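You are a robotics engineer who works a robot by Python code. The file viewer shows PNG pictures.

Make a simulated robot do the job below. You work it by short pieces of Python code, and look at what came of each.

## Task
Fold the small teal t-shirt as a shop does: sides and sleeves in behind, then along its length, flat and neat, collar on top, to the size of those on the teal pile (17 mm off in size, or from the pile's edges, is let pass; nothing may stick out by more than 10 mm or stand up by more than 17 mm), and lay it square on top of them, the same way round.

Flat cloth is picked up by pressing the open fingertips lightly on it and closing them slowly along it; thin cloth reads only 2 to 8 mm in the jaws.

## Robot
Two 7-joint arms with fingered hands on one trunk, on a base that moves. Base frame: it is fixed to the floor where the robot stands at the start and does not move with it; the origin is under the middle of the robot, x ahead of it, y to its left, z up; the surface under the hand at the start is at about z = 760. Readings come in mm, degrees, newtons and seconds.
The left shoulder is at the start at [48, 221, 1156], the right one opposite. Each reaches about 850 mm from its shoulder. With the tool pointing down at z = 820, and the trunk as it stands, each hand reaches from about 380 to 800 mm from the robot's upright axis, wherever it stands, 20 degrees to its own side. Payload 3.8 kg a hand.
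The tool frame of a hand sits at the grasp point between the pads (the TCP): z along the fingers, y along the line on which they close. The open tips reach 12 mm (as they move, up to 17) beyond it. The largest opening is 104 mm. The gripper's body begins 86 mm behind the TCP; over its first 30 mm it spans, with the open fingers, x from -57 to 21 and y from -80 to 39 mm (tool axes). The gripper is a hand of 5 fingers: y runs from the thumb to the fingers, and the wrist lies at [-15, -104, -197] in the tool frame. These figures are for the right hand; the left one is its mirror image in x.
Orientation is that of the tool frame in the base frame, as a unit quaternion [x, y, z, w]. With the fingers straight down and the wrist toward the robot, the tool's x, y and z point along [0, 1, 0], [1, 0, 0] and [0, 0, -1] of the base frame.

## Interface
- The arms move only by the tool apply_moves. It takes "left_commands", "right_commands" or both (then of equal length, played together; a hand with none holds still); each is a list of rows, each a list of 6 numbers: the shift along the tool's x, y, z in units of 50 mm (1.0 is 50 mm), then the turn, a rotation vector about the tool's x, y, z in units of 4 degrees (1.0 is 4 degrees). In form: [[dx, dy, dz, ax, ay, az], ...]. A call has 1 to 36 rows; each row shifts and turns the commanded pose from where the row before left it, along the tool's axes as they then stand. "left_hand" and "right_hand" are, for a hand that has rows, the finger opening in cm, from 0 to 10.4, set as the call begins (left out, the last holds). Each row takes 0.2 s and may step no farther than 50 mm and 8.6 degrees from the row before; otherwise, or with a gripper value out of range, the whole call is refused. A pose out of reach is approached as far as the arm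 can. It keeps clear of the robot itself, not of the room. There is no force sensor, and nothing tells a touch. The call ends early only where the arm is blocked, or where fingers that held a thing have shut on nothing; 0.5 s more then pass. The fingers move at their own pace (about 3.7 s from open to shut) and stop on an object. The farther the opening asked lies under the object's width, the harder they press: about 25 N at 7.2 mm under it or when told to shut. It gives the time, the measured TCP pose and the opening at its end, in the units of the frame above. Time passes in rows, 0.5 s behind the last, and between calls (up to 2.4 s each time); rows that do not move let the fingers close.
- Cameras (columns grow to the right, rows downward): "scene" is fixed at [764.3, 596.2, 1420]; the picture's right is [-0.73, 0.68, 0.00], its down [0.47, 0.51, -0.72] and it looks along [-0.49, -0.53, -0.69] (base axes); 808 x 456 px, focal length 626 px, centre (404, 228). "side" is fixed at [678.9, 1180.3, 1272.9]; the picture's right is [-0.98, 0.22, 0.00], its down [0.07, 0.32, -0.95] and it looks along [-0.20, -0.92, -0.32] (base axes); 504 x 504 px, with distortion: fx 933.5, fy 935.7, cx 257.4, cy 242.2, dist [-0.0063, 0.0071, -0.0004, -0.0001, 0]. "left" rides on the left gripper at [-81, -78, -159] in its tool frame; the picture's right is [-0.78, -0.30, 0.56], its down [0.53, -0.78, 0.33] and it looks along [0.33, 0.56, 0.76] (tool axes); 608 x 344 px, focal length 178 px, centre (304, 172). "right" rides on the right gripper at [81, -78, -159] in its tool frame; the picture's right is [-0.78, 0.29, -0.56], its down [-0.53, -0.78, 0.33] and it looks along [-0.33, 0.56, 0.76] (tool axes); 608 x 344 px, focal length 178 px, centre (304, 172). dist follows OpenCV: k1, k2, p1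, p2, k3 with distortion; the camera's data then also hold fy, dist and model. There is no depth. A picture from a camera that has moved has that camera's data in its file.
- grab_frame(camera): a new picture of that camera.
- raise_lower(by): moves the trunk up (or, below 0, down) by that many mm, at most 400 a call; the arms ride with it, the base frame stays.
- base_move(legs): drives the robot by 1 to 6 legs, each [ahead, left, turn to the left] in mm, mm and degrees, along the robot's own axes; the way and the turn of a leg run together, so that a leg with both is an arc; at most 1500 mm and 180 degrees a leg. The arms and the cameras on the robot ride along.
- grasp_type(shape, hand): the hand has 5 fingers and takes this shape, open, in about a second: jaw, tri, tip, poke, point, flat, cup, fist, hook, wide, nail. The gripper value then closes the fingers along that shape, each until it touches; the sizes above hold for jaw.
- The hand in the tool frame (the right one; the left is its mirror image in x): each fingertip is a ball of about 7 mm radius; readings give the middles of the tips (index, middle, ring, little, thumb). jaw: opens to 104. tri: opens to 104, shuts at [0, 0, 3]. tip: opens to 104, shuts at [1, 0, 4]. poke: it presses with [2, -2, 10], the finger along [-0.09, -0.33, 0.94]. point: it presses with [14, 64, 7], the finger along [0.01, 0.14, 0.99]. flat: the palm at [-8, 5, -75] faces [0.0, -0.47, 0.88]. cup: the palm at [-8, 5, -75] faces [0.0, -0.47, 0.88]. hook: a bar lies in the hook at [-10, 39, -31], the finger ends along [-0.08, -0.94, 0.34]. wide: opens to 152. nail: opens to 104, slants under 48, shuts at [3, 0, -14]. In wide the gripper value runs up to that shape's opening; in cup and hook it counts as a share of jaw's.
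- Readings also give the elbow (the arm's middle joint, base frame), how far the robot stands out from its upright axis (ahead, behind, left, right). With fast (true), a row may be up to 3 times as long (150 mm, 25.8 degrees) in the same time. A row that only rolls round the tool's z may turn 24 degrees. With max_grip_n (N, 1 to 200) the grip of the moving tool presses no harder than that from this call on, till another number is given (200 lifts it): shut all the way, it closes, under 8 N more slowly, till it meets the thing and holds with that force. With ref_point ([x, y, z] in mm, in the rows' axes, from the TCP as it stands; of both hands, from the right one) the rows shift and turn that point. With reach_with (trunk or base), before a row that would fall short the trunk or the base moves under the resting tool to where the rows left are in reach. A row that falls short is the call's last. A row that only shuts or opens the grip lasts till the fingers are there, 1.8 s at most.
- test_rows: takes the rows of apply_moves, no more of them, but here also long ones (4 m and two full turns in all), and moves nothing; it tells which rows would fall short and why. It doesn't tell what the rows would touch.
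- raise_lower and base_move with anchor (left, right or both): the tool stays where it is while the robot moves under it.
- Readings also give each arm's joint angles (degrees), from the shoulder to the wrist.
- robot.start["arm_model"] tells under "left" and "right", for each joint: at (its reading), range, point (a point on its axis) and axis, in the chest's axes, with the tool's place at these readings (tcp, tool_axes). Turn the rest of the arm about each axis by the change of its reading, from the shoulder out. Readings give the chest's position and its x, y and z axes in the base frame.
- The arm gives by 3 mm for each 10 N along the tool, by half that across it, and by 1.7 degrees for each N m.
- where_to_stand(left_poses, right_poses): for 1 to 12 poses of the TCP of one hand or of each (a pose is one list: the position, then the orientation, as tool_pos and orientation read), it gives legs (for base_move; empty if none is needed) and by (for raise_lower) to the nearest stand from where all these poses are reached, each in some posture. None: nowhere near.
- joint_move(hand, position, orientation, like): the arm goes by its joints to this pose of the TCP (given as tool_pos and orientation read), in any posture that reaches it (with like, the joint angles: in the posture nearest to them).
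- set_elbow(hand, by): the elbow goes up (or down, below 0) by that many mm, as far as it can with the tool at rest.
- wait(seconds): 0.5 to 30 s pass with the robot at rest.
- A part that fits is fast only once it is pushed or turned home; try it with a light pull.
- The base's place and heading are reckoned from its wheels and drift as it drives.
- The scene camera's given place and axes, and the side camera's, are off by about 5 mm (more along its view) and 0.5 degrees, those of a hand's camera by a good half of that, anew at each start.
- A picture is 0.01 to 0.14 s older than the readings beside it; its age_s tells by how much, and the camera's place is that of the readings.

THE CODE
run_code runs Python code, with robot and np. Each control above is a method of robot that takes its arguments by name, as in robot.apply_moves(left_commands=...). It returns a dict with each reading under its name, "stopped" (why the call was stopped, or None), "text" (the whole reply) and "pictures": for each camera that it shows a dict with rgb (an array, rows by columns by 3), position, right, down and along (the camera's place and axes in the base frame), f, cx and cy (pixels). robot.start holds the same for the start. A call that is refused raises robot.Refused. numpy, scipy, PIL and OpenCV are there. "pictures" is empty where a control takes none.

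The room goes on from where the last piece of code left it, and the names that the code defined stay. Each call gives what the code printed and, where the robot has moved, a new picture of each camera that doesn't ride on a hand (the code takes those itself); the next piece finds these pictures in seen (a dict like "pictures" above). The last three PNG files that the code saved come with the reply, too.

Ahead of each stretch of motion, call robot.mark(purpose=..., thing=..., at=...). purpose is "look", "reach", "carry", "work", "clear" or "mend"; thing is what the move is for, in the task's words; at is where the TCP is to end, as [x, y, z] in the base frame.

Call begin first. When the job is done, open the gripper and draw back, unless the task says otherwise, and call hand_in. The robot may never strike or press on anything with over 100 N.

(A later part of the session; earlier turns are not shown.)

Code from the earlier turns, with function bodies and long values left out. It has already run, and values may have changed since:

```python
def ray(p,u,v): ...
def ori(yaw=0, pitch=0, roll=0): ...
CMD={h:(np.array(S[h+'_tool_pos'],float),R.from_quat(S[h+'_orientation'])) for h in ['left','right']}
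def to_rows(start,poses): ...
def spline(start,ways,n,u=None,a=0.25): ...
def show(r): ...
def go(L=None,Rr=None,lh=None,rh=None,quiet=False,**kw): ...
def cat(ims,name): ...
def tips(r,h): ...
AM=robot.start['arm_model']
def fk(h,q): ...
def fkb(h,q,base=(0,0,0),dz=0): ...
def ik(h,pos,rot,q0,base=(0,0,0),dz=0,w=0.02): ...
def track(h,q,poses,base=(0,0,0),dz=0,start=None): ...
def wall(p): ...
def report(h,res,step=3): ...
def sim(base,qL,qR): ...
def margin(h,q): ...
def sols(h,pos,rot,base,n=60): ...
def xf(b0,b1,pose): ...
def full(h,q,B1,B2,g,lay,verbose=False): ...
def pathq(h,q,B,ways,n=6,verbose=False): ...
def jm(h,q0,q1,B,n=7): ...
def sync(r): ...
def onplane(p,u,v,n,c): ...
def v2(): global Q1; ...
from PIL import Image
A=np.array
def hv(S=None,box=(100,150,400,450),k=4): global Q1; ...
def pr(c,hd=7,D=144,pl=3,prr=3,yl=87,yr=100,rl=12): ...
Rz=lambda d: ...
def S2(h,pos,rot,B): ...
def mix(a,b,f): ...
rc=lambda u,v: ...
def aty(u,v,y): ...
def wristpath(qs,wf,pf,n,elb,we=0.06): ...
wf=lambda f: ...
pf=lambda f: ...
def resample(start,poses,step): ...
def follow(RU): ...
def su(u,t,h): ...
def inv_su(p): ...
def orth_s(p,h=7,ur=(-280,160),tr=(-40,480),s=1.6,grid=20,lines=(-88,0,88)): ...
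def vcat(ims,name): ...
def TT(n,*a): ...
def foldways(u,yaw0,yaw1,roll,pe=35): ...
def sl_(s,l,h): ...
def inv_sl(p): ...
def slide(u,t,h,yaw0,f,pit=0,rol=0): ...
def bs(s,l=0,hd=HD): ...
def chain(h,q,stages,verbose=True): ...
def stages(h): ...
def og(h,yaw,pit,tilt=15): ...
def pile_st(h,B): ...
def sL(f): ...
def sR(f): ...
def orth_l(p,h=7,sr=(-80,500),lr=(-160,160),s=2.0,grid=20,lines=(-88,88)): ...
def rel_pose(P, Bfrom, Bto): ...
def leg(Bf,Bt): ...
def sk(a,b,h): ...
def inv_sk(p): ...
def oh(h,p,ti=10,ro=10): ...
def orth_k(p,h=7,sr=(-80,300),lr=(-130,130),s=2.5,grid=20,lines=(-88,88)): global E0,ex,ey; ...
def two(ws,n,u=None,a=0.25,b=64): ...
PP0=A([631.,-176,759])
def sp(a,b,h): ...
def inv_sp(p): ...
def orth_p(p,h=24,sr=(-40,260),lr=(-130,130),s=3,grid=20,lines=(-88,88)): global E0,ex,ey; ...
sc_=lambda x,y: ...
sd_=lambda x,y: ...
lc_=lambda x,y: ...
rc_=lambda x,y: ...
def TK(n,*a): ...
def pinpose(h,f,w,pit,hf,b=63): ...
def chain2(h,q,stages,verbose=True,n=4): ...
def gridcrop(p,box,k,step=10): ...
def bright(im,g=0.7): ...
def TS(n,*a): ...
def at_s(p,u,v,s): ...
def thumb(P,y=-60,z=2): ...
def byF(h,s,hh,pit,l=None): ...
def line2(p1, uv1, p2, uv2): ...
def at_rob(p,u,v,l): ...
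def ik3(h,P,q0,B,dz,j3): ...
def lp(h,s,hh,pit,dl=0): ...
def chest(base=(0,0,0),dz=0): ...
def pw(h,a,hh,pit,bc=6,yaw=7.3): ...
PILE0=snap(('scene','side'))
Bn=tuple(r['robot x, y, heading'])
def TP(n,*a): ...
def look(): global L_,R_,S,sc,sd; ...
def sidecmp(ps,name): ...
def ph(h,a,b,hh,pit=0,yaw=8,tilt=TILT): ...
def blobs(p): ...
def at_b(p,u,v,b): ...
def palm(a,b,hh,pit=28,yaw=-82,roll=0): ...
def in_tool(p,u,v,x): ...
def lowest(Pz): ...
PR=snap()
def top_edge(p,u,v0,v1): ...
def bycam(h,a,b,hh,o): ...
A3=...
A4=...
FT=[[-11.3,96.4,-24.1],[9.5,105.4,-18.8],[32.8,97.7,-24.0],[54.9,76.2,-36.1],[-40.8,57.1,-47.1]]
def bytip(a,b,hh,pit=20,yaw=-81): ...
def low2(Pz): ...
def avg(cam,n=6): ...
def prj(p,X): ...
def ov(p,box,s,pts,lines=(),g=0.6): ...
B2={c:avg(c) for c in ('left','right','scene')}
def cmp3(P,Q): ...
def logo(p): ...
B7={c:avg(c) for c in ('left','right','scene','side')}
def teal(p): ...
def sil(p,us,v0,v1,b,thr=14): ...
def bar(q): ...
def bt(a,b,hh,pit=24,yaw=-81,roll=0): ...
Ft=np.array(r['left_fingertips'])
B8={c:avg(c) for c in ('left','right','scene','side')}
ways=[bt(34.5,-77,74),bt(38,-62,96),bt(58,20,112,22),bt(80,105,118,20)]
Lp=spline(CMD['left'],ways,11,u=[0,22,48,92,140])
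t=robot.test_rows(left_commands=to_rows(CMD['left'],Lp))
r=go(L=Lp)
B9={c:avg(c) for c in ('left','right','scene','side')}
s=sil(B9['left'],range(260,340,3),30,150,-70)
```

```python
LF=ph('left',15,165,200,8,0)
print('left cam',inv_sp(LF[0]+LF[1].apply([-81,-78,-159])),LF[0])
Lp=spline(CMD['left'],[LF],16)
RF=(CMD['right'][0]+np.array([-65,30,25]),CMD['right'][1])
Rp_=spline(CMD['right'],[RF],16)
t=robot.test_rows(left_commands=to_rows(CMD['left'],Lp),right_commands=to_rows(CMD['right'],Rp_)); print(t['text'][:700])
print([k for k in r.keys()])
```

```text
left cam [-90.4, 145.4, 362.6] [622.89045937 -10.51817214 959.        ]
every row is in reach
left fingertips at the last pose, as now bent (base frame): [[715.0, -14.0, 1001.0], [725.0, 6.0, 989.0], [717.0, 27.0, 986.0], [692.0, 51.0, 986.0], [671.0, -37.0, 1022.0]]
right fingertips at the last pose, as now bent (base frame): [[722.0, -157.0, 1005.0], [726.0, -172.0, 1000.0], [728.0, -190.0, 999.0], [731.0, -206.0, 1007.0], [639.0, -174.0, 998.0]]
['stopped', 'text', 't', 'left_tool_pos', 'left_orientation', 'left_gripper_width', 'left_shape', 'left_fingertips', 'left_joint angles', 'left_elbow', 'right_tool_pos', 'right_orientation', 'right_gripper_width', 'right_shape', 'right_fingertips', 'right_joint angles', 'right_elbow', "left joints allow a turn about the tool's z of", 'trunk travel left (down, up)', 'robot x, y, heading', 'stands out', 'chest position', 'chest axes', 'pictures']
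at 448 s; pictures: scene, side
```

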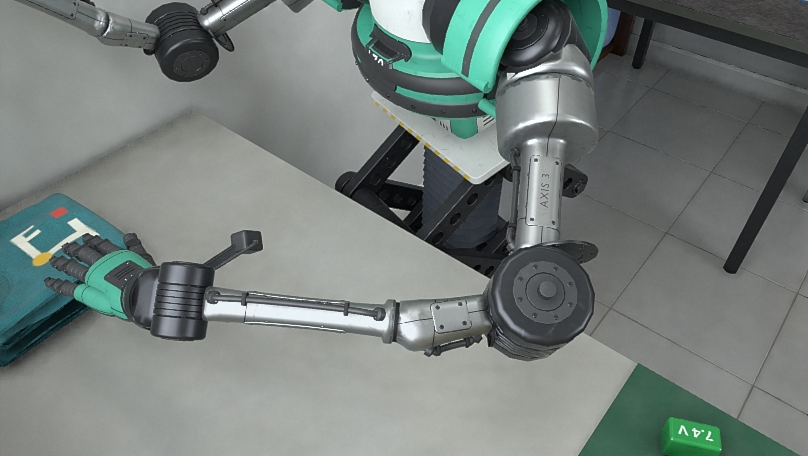

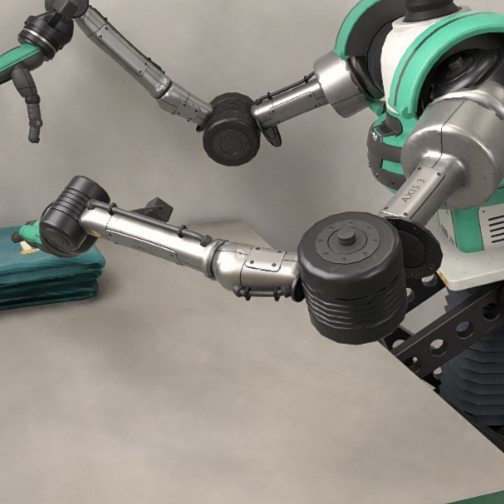

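```python
ql,wl_=chain2('left',np.array(r['left_joint angles'],float),[('back',Bn,-70,[LF])])
qr,wr_=chain2('right',np.array(r['right_joint angles'],float),[('back',Bn,-70,[RF])])
print(wl_,wr_)
assert wr_[2]>=78 and wl_[1]<2 and wr_[1]<2
robot.mark(purpose='clear',thing="small teal t-shirt on the teal pile",at=[float(x) for x in LF[0]])
r=go(L=Lp,Rr=Rp_,rh=10.4)
r=robot.grasp_type(shape='jaw',hand='left'); show(r)
C1={c:avg(c) for c in ('left','right','scene','side')}
cat([bright(orth_p(p,56,(-40,240),(-110,130),3.2,10,()),0.7) for p in (C1['left'],C1['right'])],'/tmp/b.png')
cat([bright(gridcrop(C1['scene'],(0,170,160,370),5)),bright(gridcrop(C1['side'],(0,170,130,330),6))],'/tmp/c.png')
vcat([bright(orth_p(p,52,(-20,230),(50,135),6,10,()),0.7) for p in (C1['left'],C1['right'])],'/tmp/a.png')
print(inv_sp(C1['left']['position']),inv_sp(C1['right']['position']))
```

```text
back     [ 73  33 -52 126  34 -99  78] m 16 e 0.0 wall 741 elb [465 344 966] wr [ 494   58 1128]
  back     [  64   17  -14  102   43 -101   21] m 13 e 0.0 wall 96 elb [ 376 -311  927] wr [ 575 -252 1182]
[np.float64(16.05361436907745), np.float64(0.0208571540319123), np.float64(741.4292331612182)] [np.float64(13.678254784781487), np.float64(0.0014216248250962765), np.float64(96.33684552016939)]
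left [622.6 -10.1 958.1] err [-0.3  0.4 -0.9] rot [-0.1  0.1  0. ] w 0.0 j [79.7, 35.5, -59.0, 124.8, 38.6, -95.0, 83.2] elb [469.0, 359.2, 995.9]
right [ 681.2 -168.6 1002.9] err [-0.8 -0.5 -1.1] rot [ 0.1  0.2 -0.2] w 102.8 j [63.9, 17.9, -13.5, 100.9, 43.7, -101.0, 20.1] elb [372.0, -308.0, 928.2]
t 451.3 stopped None chest [142.3, 32.0, 1089.3] base [108.0, 33.5, -8.2]
left [622.6 -10.2 958. ] err [-0.3  0.3 -1. ] rot [0.  0.1 0. ] w 97.4 j [79.7, 35.6, -59.0, 124.8, 38.6, -95.0, 83.1] elb [467.9, 359.9, 996.0]
right [ 681.4 -168.9 1002.8] err [-0.6 -0.8 -1.2] rot [ 0.1  0.2 -0.2] w 102.8 j [63.9, 17.9, -13.5, 100.9, 43.7, -101.0, 20.1] elb [372.0, -308.0, 928.2]
t 452.2 stopped None chest [142.3, 31.9, 1089.3] base [108.0, 33.5, -8.2]
[-89.7, 146.4, 361.8] [-39.4, 35.0, 414.1]
at 460 s; pictures: scene, side, b.png, c.png, a.png
```

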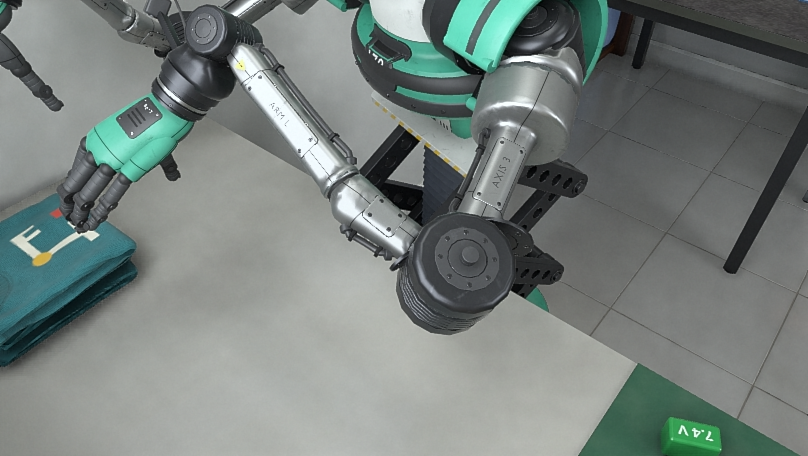

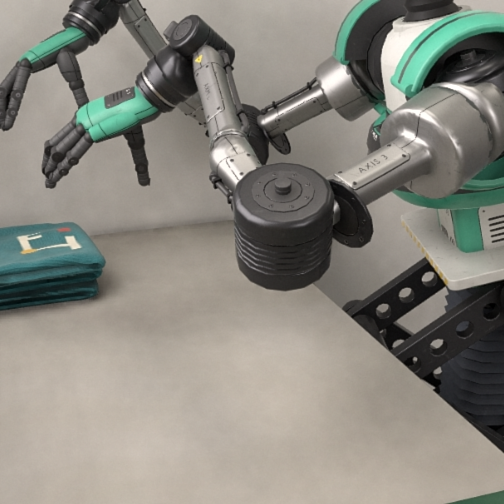

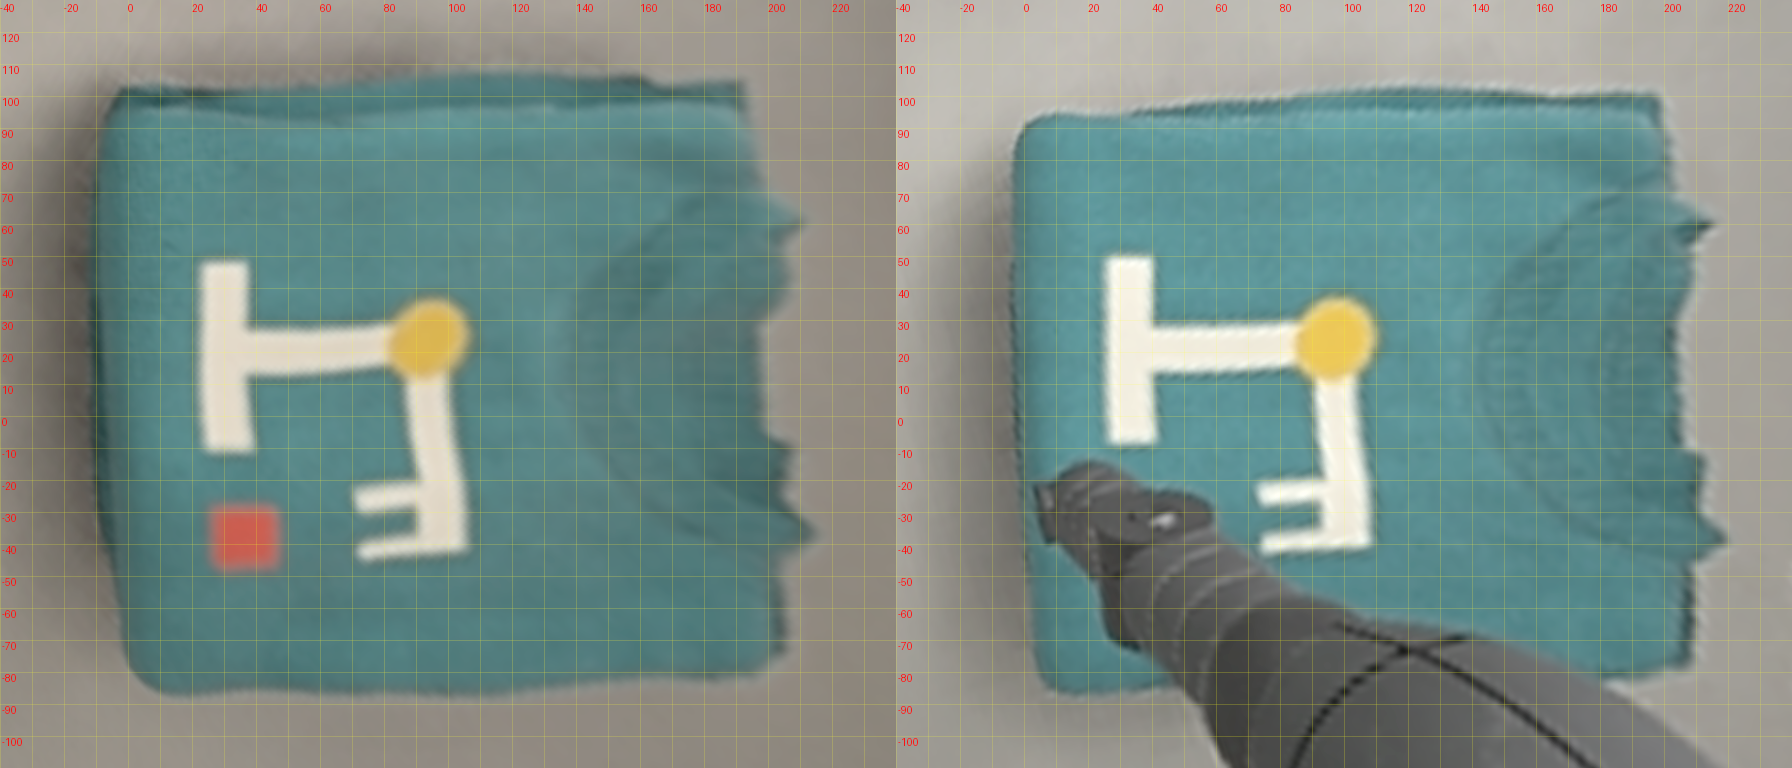

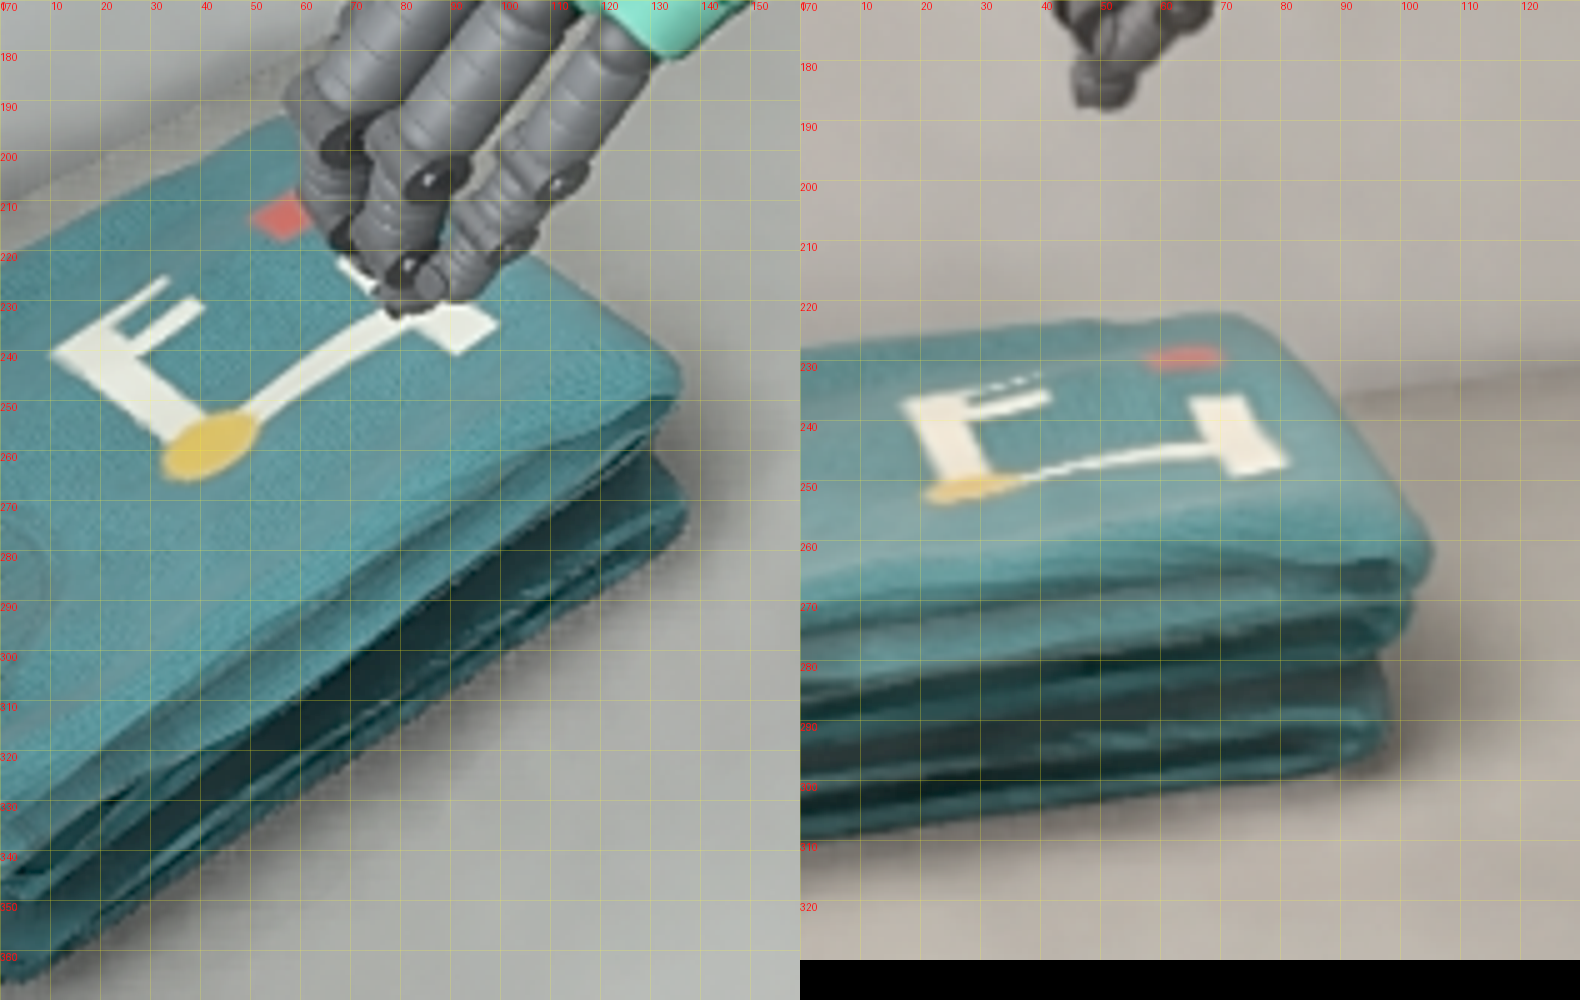

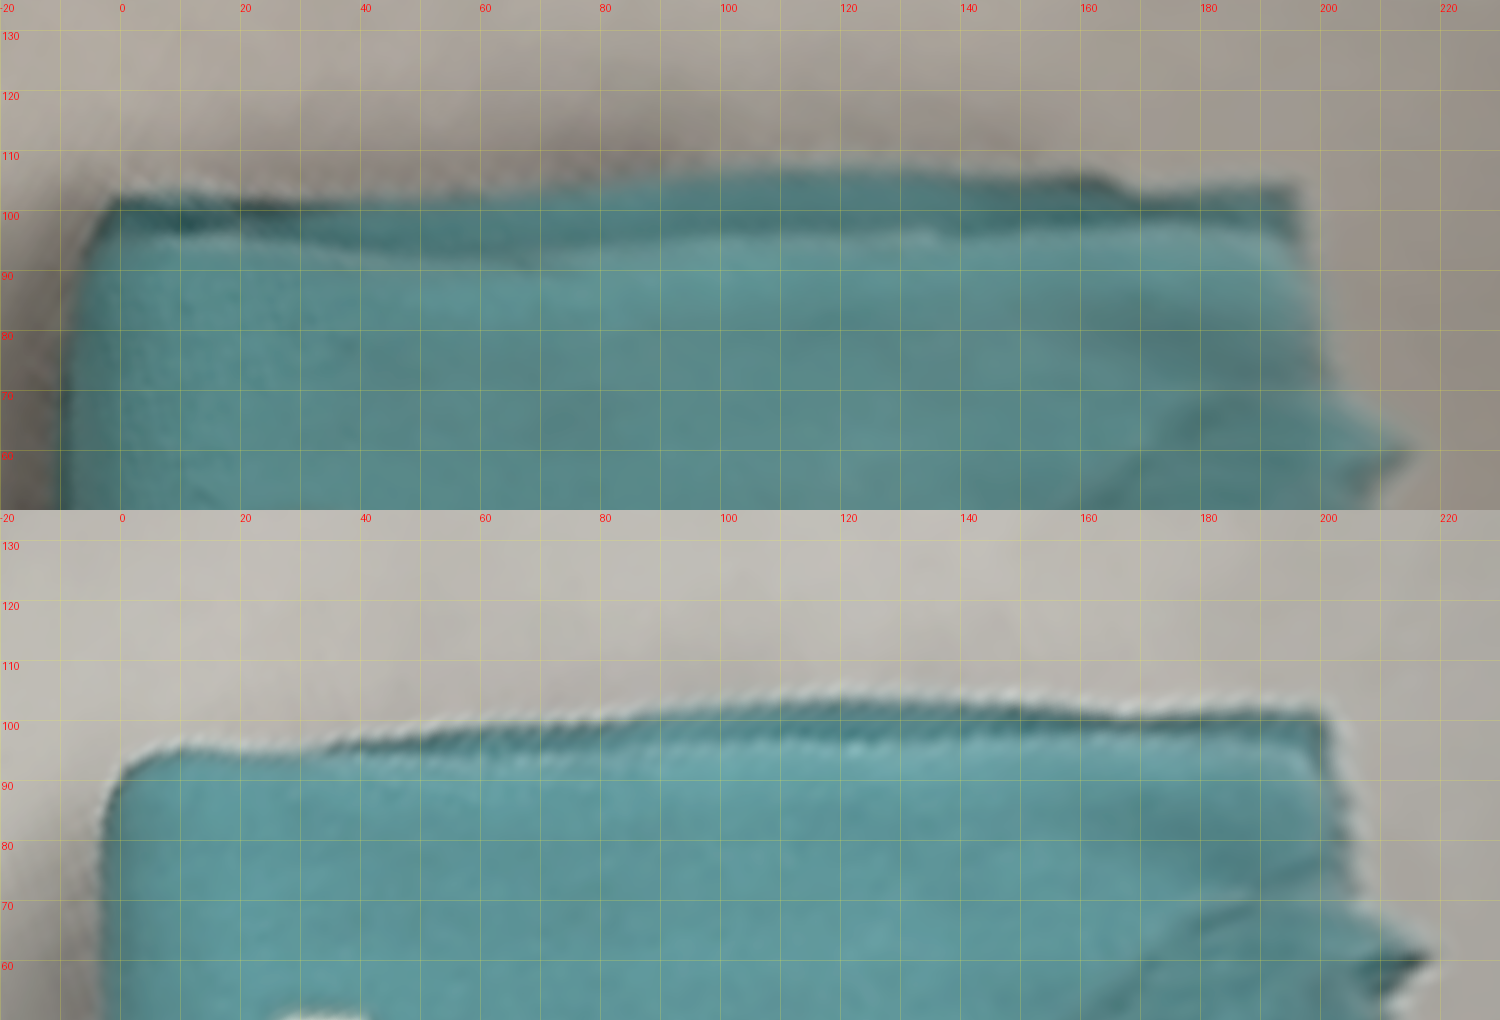

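```python
for nm in ('PILE0','TOP','REL','A1','A2','A3','A4','PR'):
    q=globals()[nm]
    print(nm,{k:inv_sp(v['position']) for k,v in q.items() if k in('left','right')} if 'rgb' not in q else inv_sp(q['position']))
cat([bright(orth_p(p,33,(-40,240),(-110,130),3.2,10,()),0.7) for p in (PILE0['left'],PILE0['right'])],'/tmp/a.png')
cat([bright(gridcrop(p,(0,230,145,375),6),0.45) for p in (PILE0['scene'],C1['scene'])],'/tmp/b.png')
cat([bright(gridcrop(p,(0,215,115,320),8),0.45) for p in (PILE0['side'],C1['side'])],'/tmp/c.png')
```

```text
PILE0 {}
TOP {'left': [30.9, 93.0, 347.0], 'right': [30.4, -6.4, 347.1]}
REL {'left': [131.6, 43.8, 243.7], 'right': [130.2, -20.6, 243.6]}
A1 {'left': [9.0, 87.7, 300.1], 'right': [30.0, -6.5, 346.8]}
A2 {'left': [-13.7, 157.5, 129.7], 'right': [21.4, -3.2, 389.8]}
A3 {'left': [-79.4, -82.7, 177.9], 'right': [21.3, -3.3, 389.8]}
A4 {'left': [-20.1, 94.3, 330.4], 'right': [21.6, -3.2, 389.7]}
PR {'left': [-54.5, 154.5, 89.9], 'right': [20.9, -2.8, 390.0]}
Traceback (most recent call last):
  File "code247", line 4, in <module>
    cat([bright(orth_p(p,33,(-40,240),(-110,130),3.2,10,()),0.7) for p in (PILE0['left'],PILE0['right'])],'/tmp/a.png')
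                                                                           ~~~~~^^^^^^^^
KeyError: 'left'
at 460 s; pictures: none, as the robot has not moved
```

```python
print(PILE0.keys())
for nm in ('car','LH','LG','Rp','L0','pc','S1','R0_'):
    q=globals()[nm]
    try: print(nm,{k:inv_sp(v['position']) for k,v in q.items() if k in('left','right')} if 'rgb' not in q else inv_sp(q['position']))
    except Exception as e: print(nm,'?',list(q)[:5])
cat([bright(gridcrop(p,(0,230,145,375),6),0.45) for p in (PILE0['scene'],C1['scene'])],'/tmp/b.png')
cat([bright(gridcrop(p,(0,215,115,320),8),0.45) for p in (PILE0['side'],C1['side'])],'/tmp/c.png')
```

```text
dict_keys(['scene', 'side'])
car ? ['left', 'right']
LH ? ['left', 'right']
LG ? ['left', 'right']
Rp [-563.2, 310.6, 84.7]
L0 [30.9, 93.0, 347.0]
pc ? ['position', 'right', 'down', 'along', 'f']
S1 {'left': [-116.1, 367.4, 291.7], 'right': [-114.9, 310.3, 291.8]}
R0_ [30.4, -6.4, 347.1]
at 460 s; pictures: b.png, c.png
```

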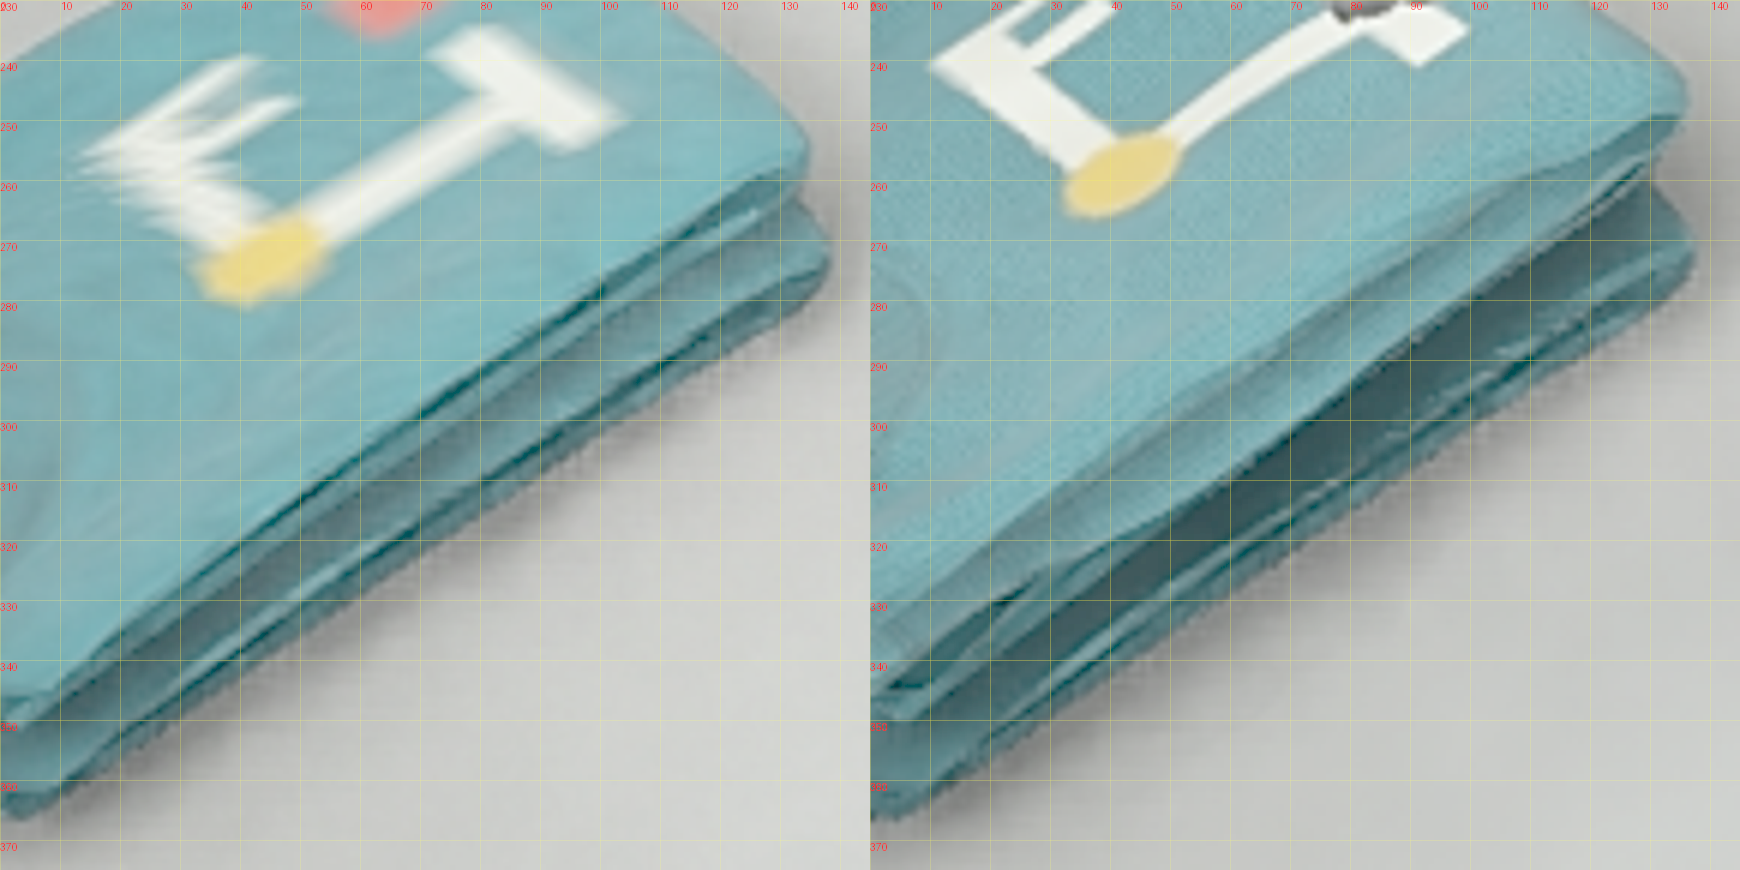

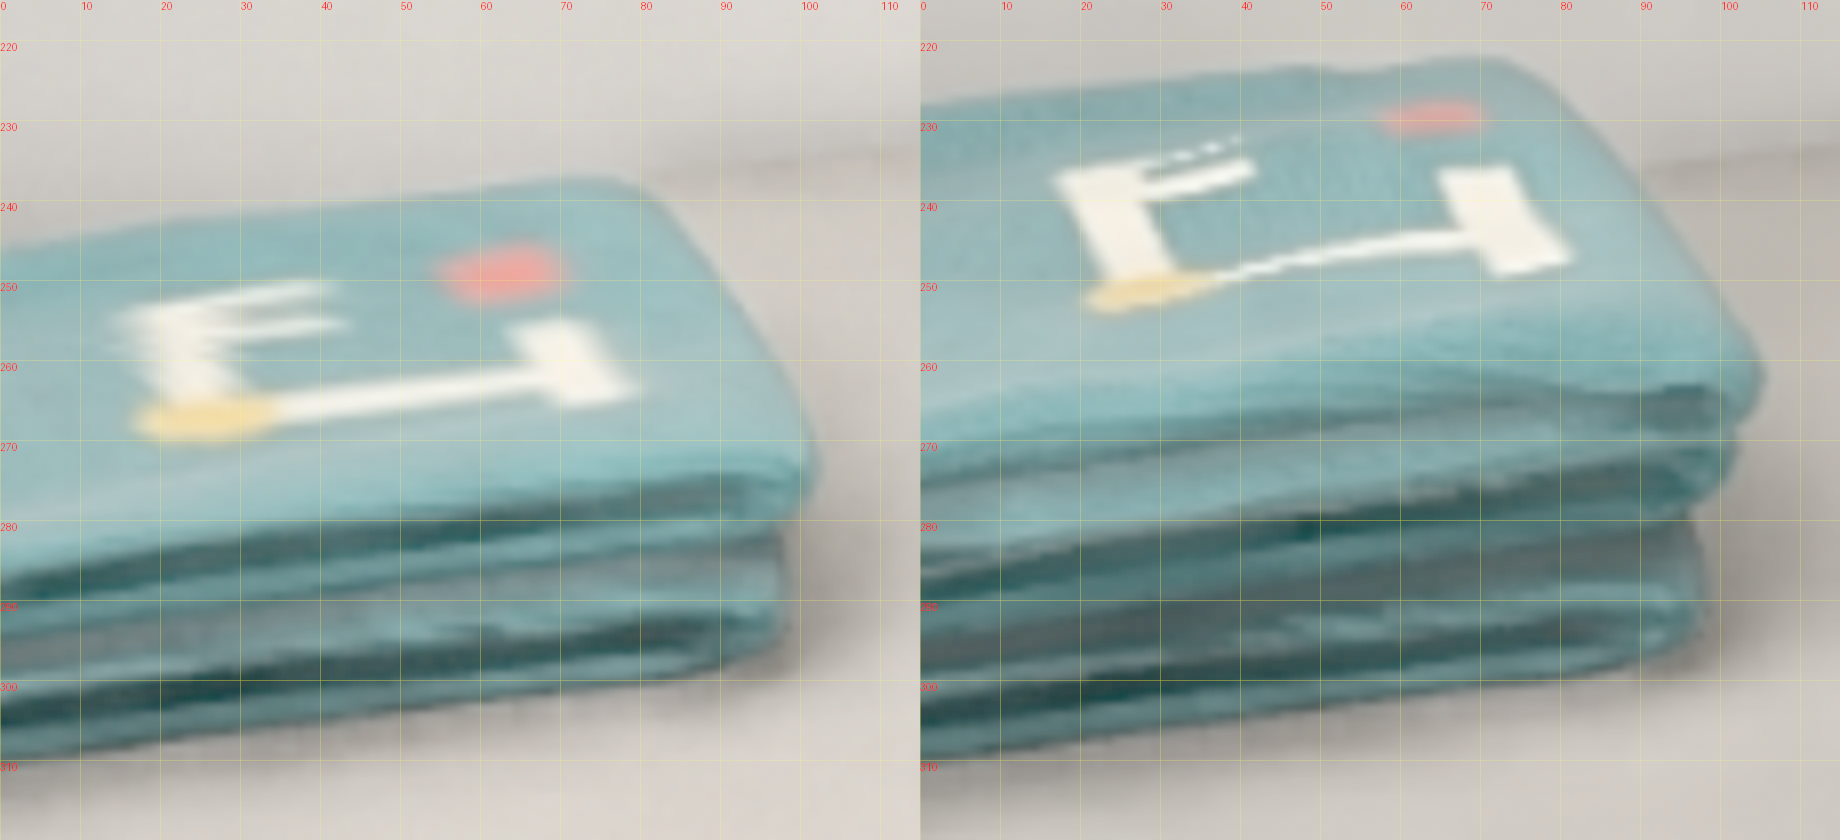

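```python
def at_h(p,u,v,h):
    d=ray(p,u,v); c=A(p['position']); t=(PP0[2]+h-c[2])/d[2]; return inv_sp(c+d*t)
def unwrap(p,h,ar=(0,210),br=(60,125),s=5):
    return bright(orth_p(p,h,(-20,230),br,6,10,()),0.45)
vcat([unwrap(C1['scene'],0,br=(20,125)),unwrap(PILE0['scene'],0,br=(20,125))],'/tmp/a.png')
vcat([bright(orth_p(p,0,(-20,230),(-70,125),5,10,()),0.45) for p in (C1['side'],)],'/tmp/b.png')
print(inv_sp(C1['scene']['position']),inv_sp(C1['side']['position']))
```

```text
[239.5, 746.1, 661.0] [236.2, 1336.4, 513.9]
at 460 s; pictures: a.png, b.png
```

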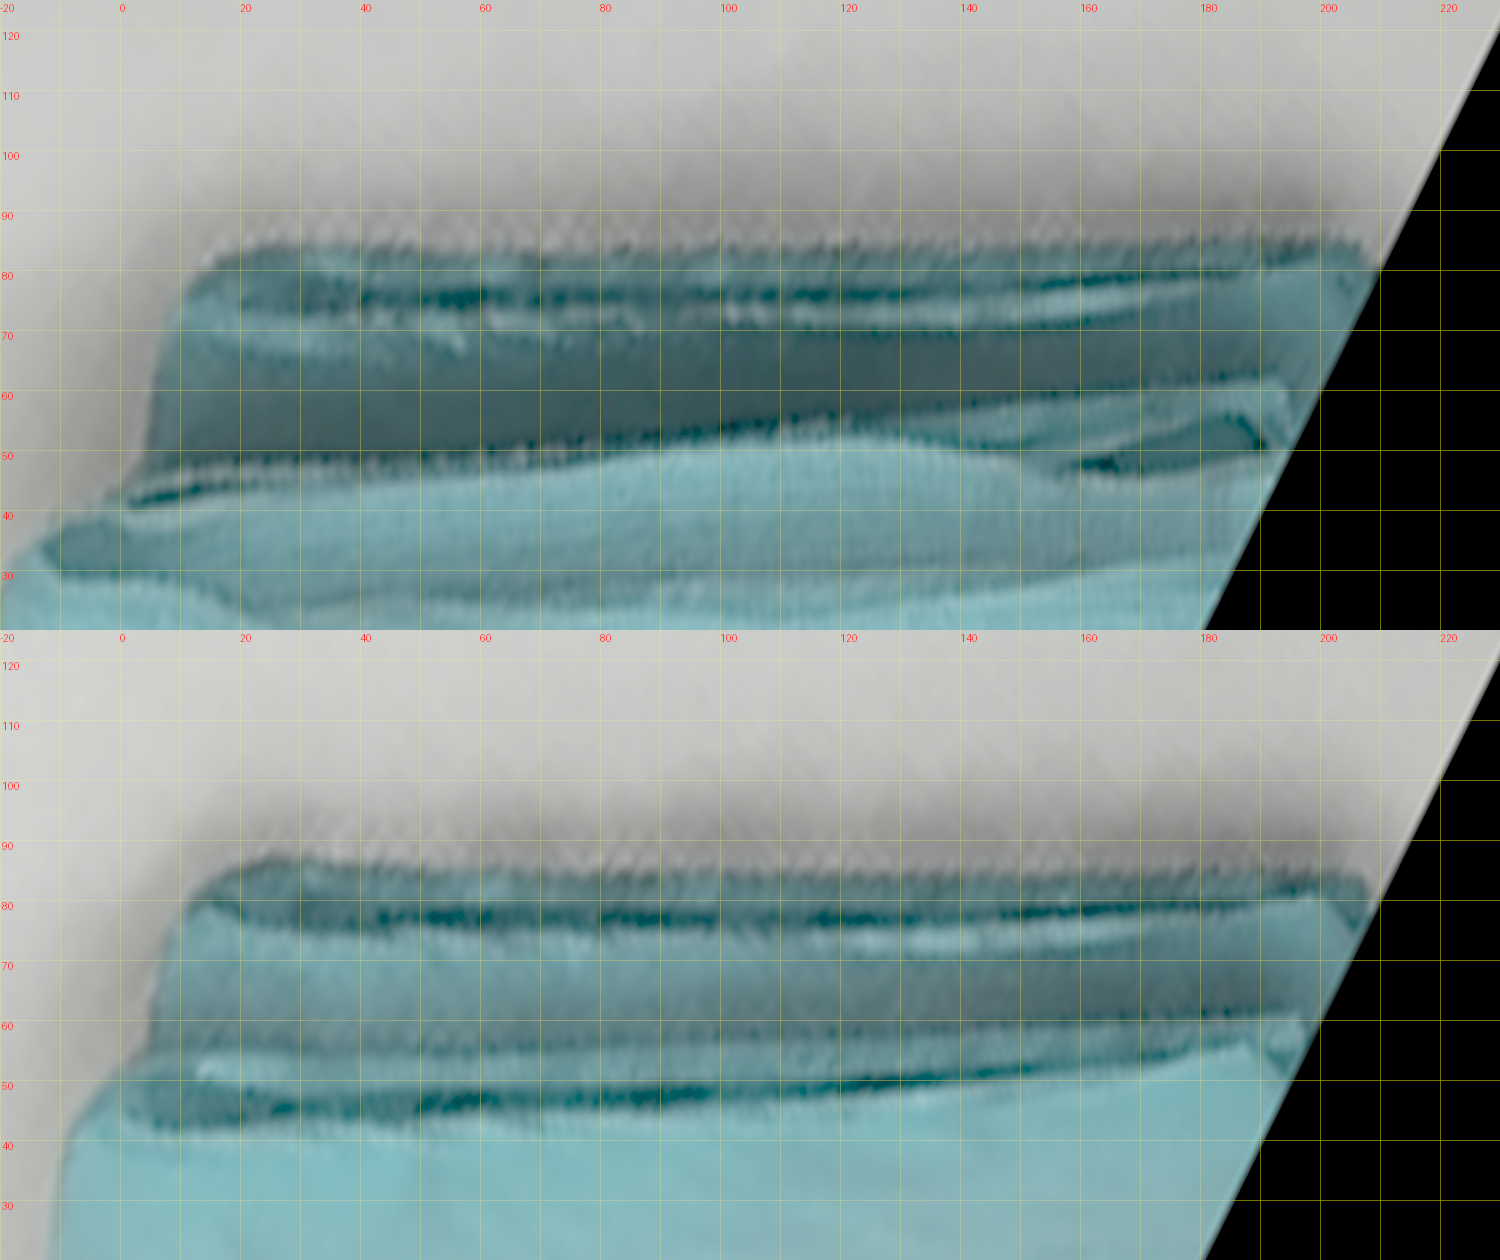

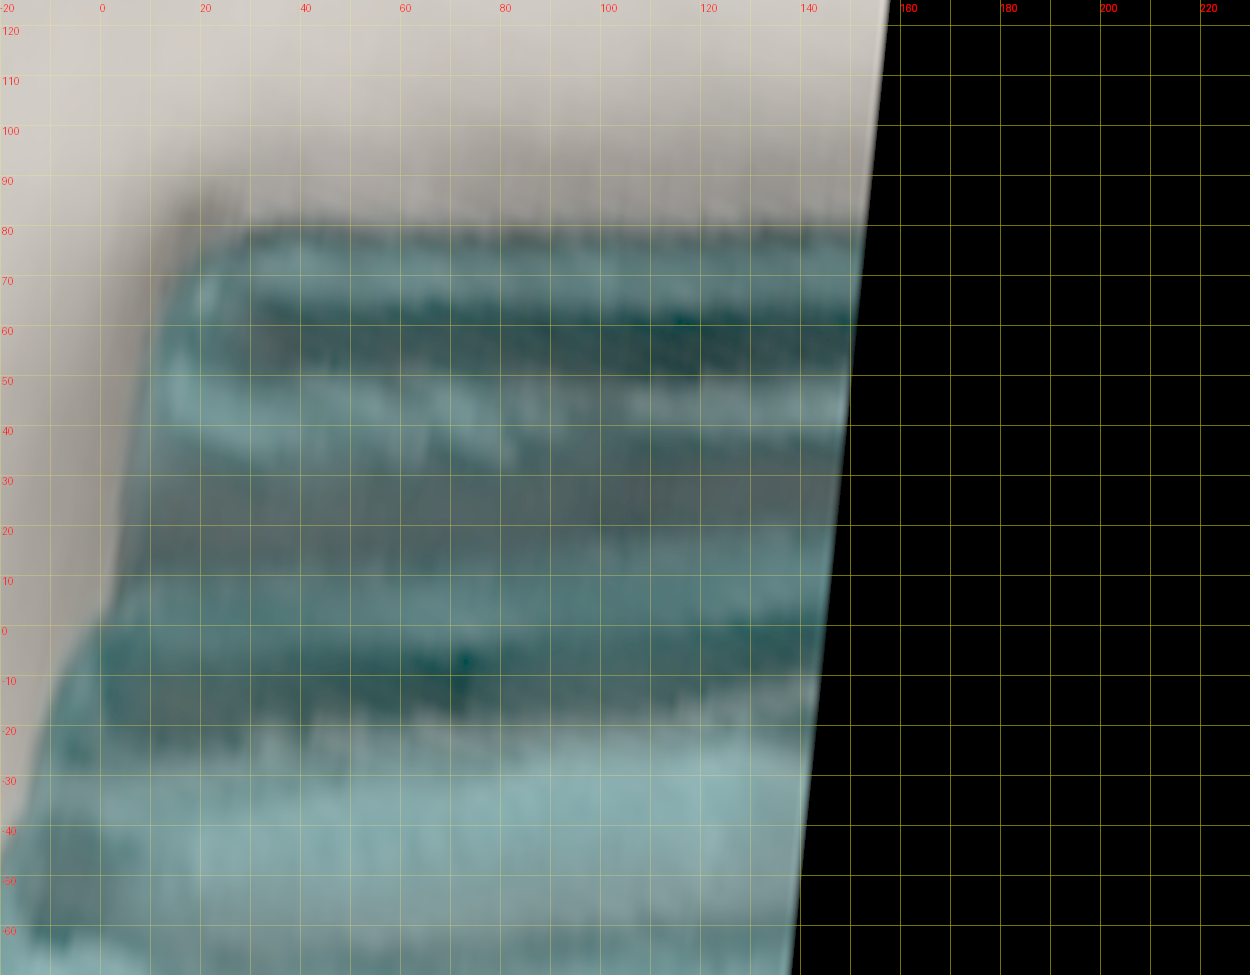

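```python
sync_r=r
JT={h:np.array(r[h+'_fingertips']) for h in ('left','right')}; print(np.round(JT['left'],1)); print(np.round(JT['right'],1))
def idx(h,a,b,hh,yaw,pit,tilt):
    o=og(h,yaw,pit,tilt); return (sp(a,b,hh)-o.apply(JT[h][0]),o)
def info(h,P):
    s=1 if h=='right' else -1
    pts={'cam':[81*s,-78,-159],'wrist':[-15*s,-104,-197],'side':[-58*s,0,-100],'side2':[-58*s,50,-30]}
    print(h,[inv_sp(P[0]+P[1].apply(f)) for f in JT[h]])
    print('   ',{k:(inv_sp(P[0]+P[1].apply(v)),int(wall(P[0]+P[1].apply(v)))) for k,v in pts.items()})
q0={h:np.array(r[h+'_joint angles'],float) for h in ('left','right')}
for yaw,pit,tilt in ((8,0,5),(-5,0,8),(-15,0,10),(-15,10,10),(-25,5,10),(-25,15,10)):
    P0=idx('right',22,-112,95,yaw,pit,tilt); P1=idx('right',22,-110,27,yaw,pit,tilt); P2=idx('right',22,-88,27,yaw,pit,tilt)
    print(yaw,pit,tilt); info('right',P1)
    chain2('right',q0['right'],[('in',Bn,-70,[P0,P1,P2])])
for yaw,pit,tilt in ((8,0,10),(0,8,10),(-15,8,8)):
    P0=idx('left',8,120,95,yaw,pit,tilt); P1=idx('left',8,104,46,yaw,pit,tilt)
    print(yaw,pit,tilt); info('left',P1)
    chain2('left',q0['left'],[('in',Bn,-70,[P0,P1])])
print([ (round(j['range'][0]),round(j['range'][1])) for j in AM['right']['joints']] if 'joints' in AM['right'] else AM['right'].keys())
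cat([bright(Image.fromarray(A3['left']['rgb']).resize((1216,688),Image.BICUBIC),0.6)],'/tmp/a.png')
cat([bright(Image.fromarray(PR['left']['rgb']).resize((1216,688),Image.BICUBIC),0.6)],'/tmp/b.png')
```

```text
[[ -5.9  60.4   2.3]
 [ 12.   62.6   4.5]
 [ 27.7  65.5  -1.5]
 [ 45.   59.4 -20.7]
 [ -9.1 -53.6   4. ]]
[[  5.9  57.2   3.4]
 [-11.9  58.1   3.3]
 [-28.2  60.4   0.6]
 [-43.5  56.3 -17.7]
 [  0.  -60.    1.8]]
8 0 5
right [[22.0, -110.0, 27.0], [22.9, -127.7, 25.5], [25.2, -144.2, 26.8], [21.1, -161.1, 43.7], [-95.2, -116.0, 28.1]]
    {'cam': ([-113.2, -49.3, 195.3], 150), 'wrist': ([-139.2, -148.3, 224.8], 50), 'side': ([-35.2, -182.7, 124.4], 18), 'side2': ([14.8, -176.6, 54.7], 25)}
  in       [ 26  30  -5 114  39 -83   4] m 14 e 0.0 wall 52 elb [ 216 -353  839] wr [ 510 -320  984]
-5 0 8
right [[22.0, -110.0, 27.0], [18.9, -127.4, 24.6], [17.4, -144.0, 25.0], [9.5, -160.3, 41.0], [-93.6, -89.5, 27.8]]
    {'cam': ([-98.1, -29.1, 198.3], 171), 'wrist': ([-146.0, -121.1, 222.5], 77), 'side': ([-51.2, -172.8, 120.5], 27), 'side2': ([-0.3, -174.6, 51.2], 27)}
  in       [ 24  28  -6 117  30 -84  19] m 14 e 0.0 wall 63 elb [ 211 -343  832] wr [ 500 -294  982]
-15 0 10
right [[22.0, -110.0, 27.0], [16.0, -126.5, 24.0], [11.6, -142.6, 23.8], [0.7, -157.8, 39.2], [-88.3, -69.8, 27.6]]
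    {'cam': ([-84.6, -15.1, 200.0], 185), 'wrist': ([-148.0, -98.0, 220.7], 100), 'side': ([-62.3, -162.1, 117.7], 38), 'side2': ([-11.5, -170.5, 48.8], 31)}
  in       [ 23  27  -9 120  23 -85  31] m 14 e 0.0 wall 71 elb [ 210 -335  827] wr [ 495 -272  980]
-15 10 10
right [[22.0, -110.0, 27.0], [16.4, -126.7, 24.2], [12.1, -142.8, 24.4], [-1.2, -157.0, 38.9], [-86.7, -70.5, 7.2]]
    {'cam': ([-110.3, -4.1, 173.9], 195), 'wrist': ([-176.7, -85.8, 189.8], 112), 'side': ([-76.0, -156.3, 106.4], 43), 'side2': ([-14.9, -169.0, 47.2], 32)}
  in       [ 14  25  -7 124  15 -73  30] m 15 e 0.0 wall 79 elb [ 169 -321  814] wr [ 464 -264  949]
-25 5 10
right [[22.0, -110.0, 27.0], [13.4, -125.3, 24.1], [6.3, -140.5, 24.1], [-8.1, -152.8, 39.1], [-79.3, -51.5, 17.3]]
    {'cam': ([-78.7, 9.9, 187.5], 210), 'wrist': ([-157.0, -59.8, 205.9], 138), 'side': ([-76.5, -142.5, 112.4], 57), 'side2': ([-23.0, -162.7, 48.1], 38)}
  in       [ 21  26 -14 123   9 -83  44] m 14 e 0.0 wall 80 elb [ 199 -327  821] wr [ 480 -235  965]
-25 15 10
right [[22.0, -110.0, 27.0], [13.8, -125.6, 24.3], [6.7, -140.7, 24.8], [-9.9, -151.7, 38.6], [-76.4, -53.4, -2.8]]
    {'cam': ([-100.1, 23.9, 159.1], 224), 'wrist': ([-180.8, -44.3, 172.4], 153), 'side': ([-88.1, -135.0, 99.8], 64), 'side2': ([-26.0, -160.8, 46.2], 40)}
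  in       [ 12  24 -14 126  -2 -71  45] m 14 e 0.0 wall 83 elb [ 162 -315  811] wr [ 455 -223  932]
8 0 10
left [[8.0, 104.0, 46.0], [10.2, 121.2, 40.7], [13.1, 137.7, 43.9], [7.0, 158.1, 59.8], [-106.0, 100.6, 44.9]]
    {'cam': ([-130.4, 58.1, 217.9], 257), 'wrist': ([-156.4, 159.2, 238.6], 359), 'side': ([-52.4, 184.7, 135.6], 387), 'side2': ([-2.4, 172.5, 66.7], 376)}
  in       [  71   21  -77  117   24 -102  100] m 8 e 0.0 wall 680 elb [468 283 937] wr [453 -40 998]
0 8 10
left [[8.0, 104.0, 46.0], [13.3, 120.7, 41.1], [18.0, 136.7, 44.6], [12.6, 158.0, 59.5], [-104.1, 116.3, 29.0]]
    {'cam': ([-157.8, 80.9, 197.0], 280), 'wrist': ([-172.1, 185.0, 213.9], 384), 'side': ([-52.4, 194.0, 126.4], 396), 'side2': ([4.5, 173.7, 65.1], 377)}
  in       [ 69  26 -81 122  15 -95  96] m 14 e 0.0 wall 707 elb [460 309 933] wr [434 -17 973]
-15 8 8
left [[8.0, 104.0, 46.0], [17.4, 118.9, 41.7], [26.0, 133.1, 45.8], [26.0, 154.6, 61.4], [-97.1, 144.9, 28.9]]
    {'cam': ([-160.2, 119.0, 195.3], 318), 'wrist': ([-147.8, 222.8, 215.7], 423), 'side': ([-28.6, 203.7, 129.1], 407), 'side2': ([22.0, 171.7, 67.4], 376)}
  in       [ 68  35 -78 125  19 -82  80] m 13 e 0.0 wall 751 elb [447 351 939] wr [453  24 975]
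dict_keys(['at', 'range', 'point', 'axis', 'slides', 'tcp', 'tool_axes'])
at 460 s; pictures: a.png, b.png
```

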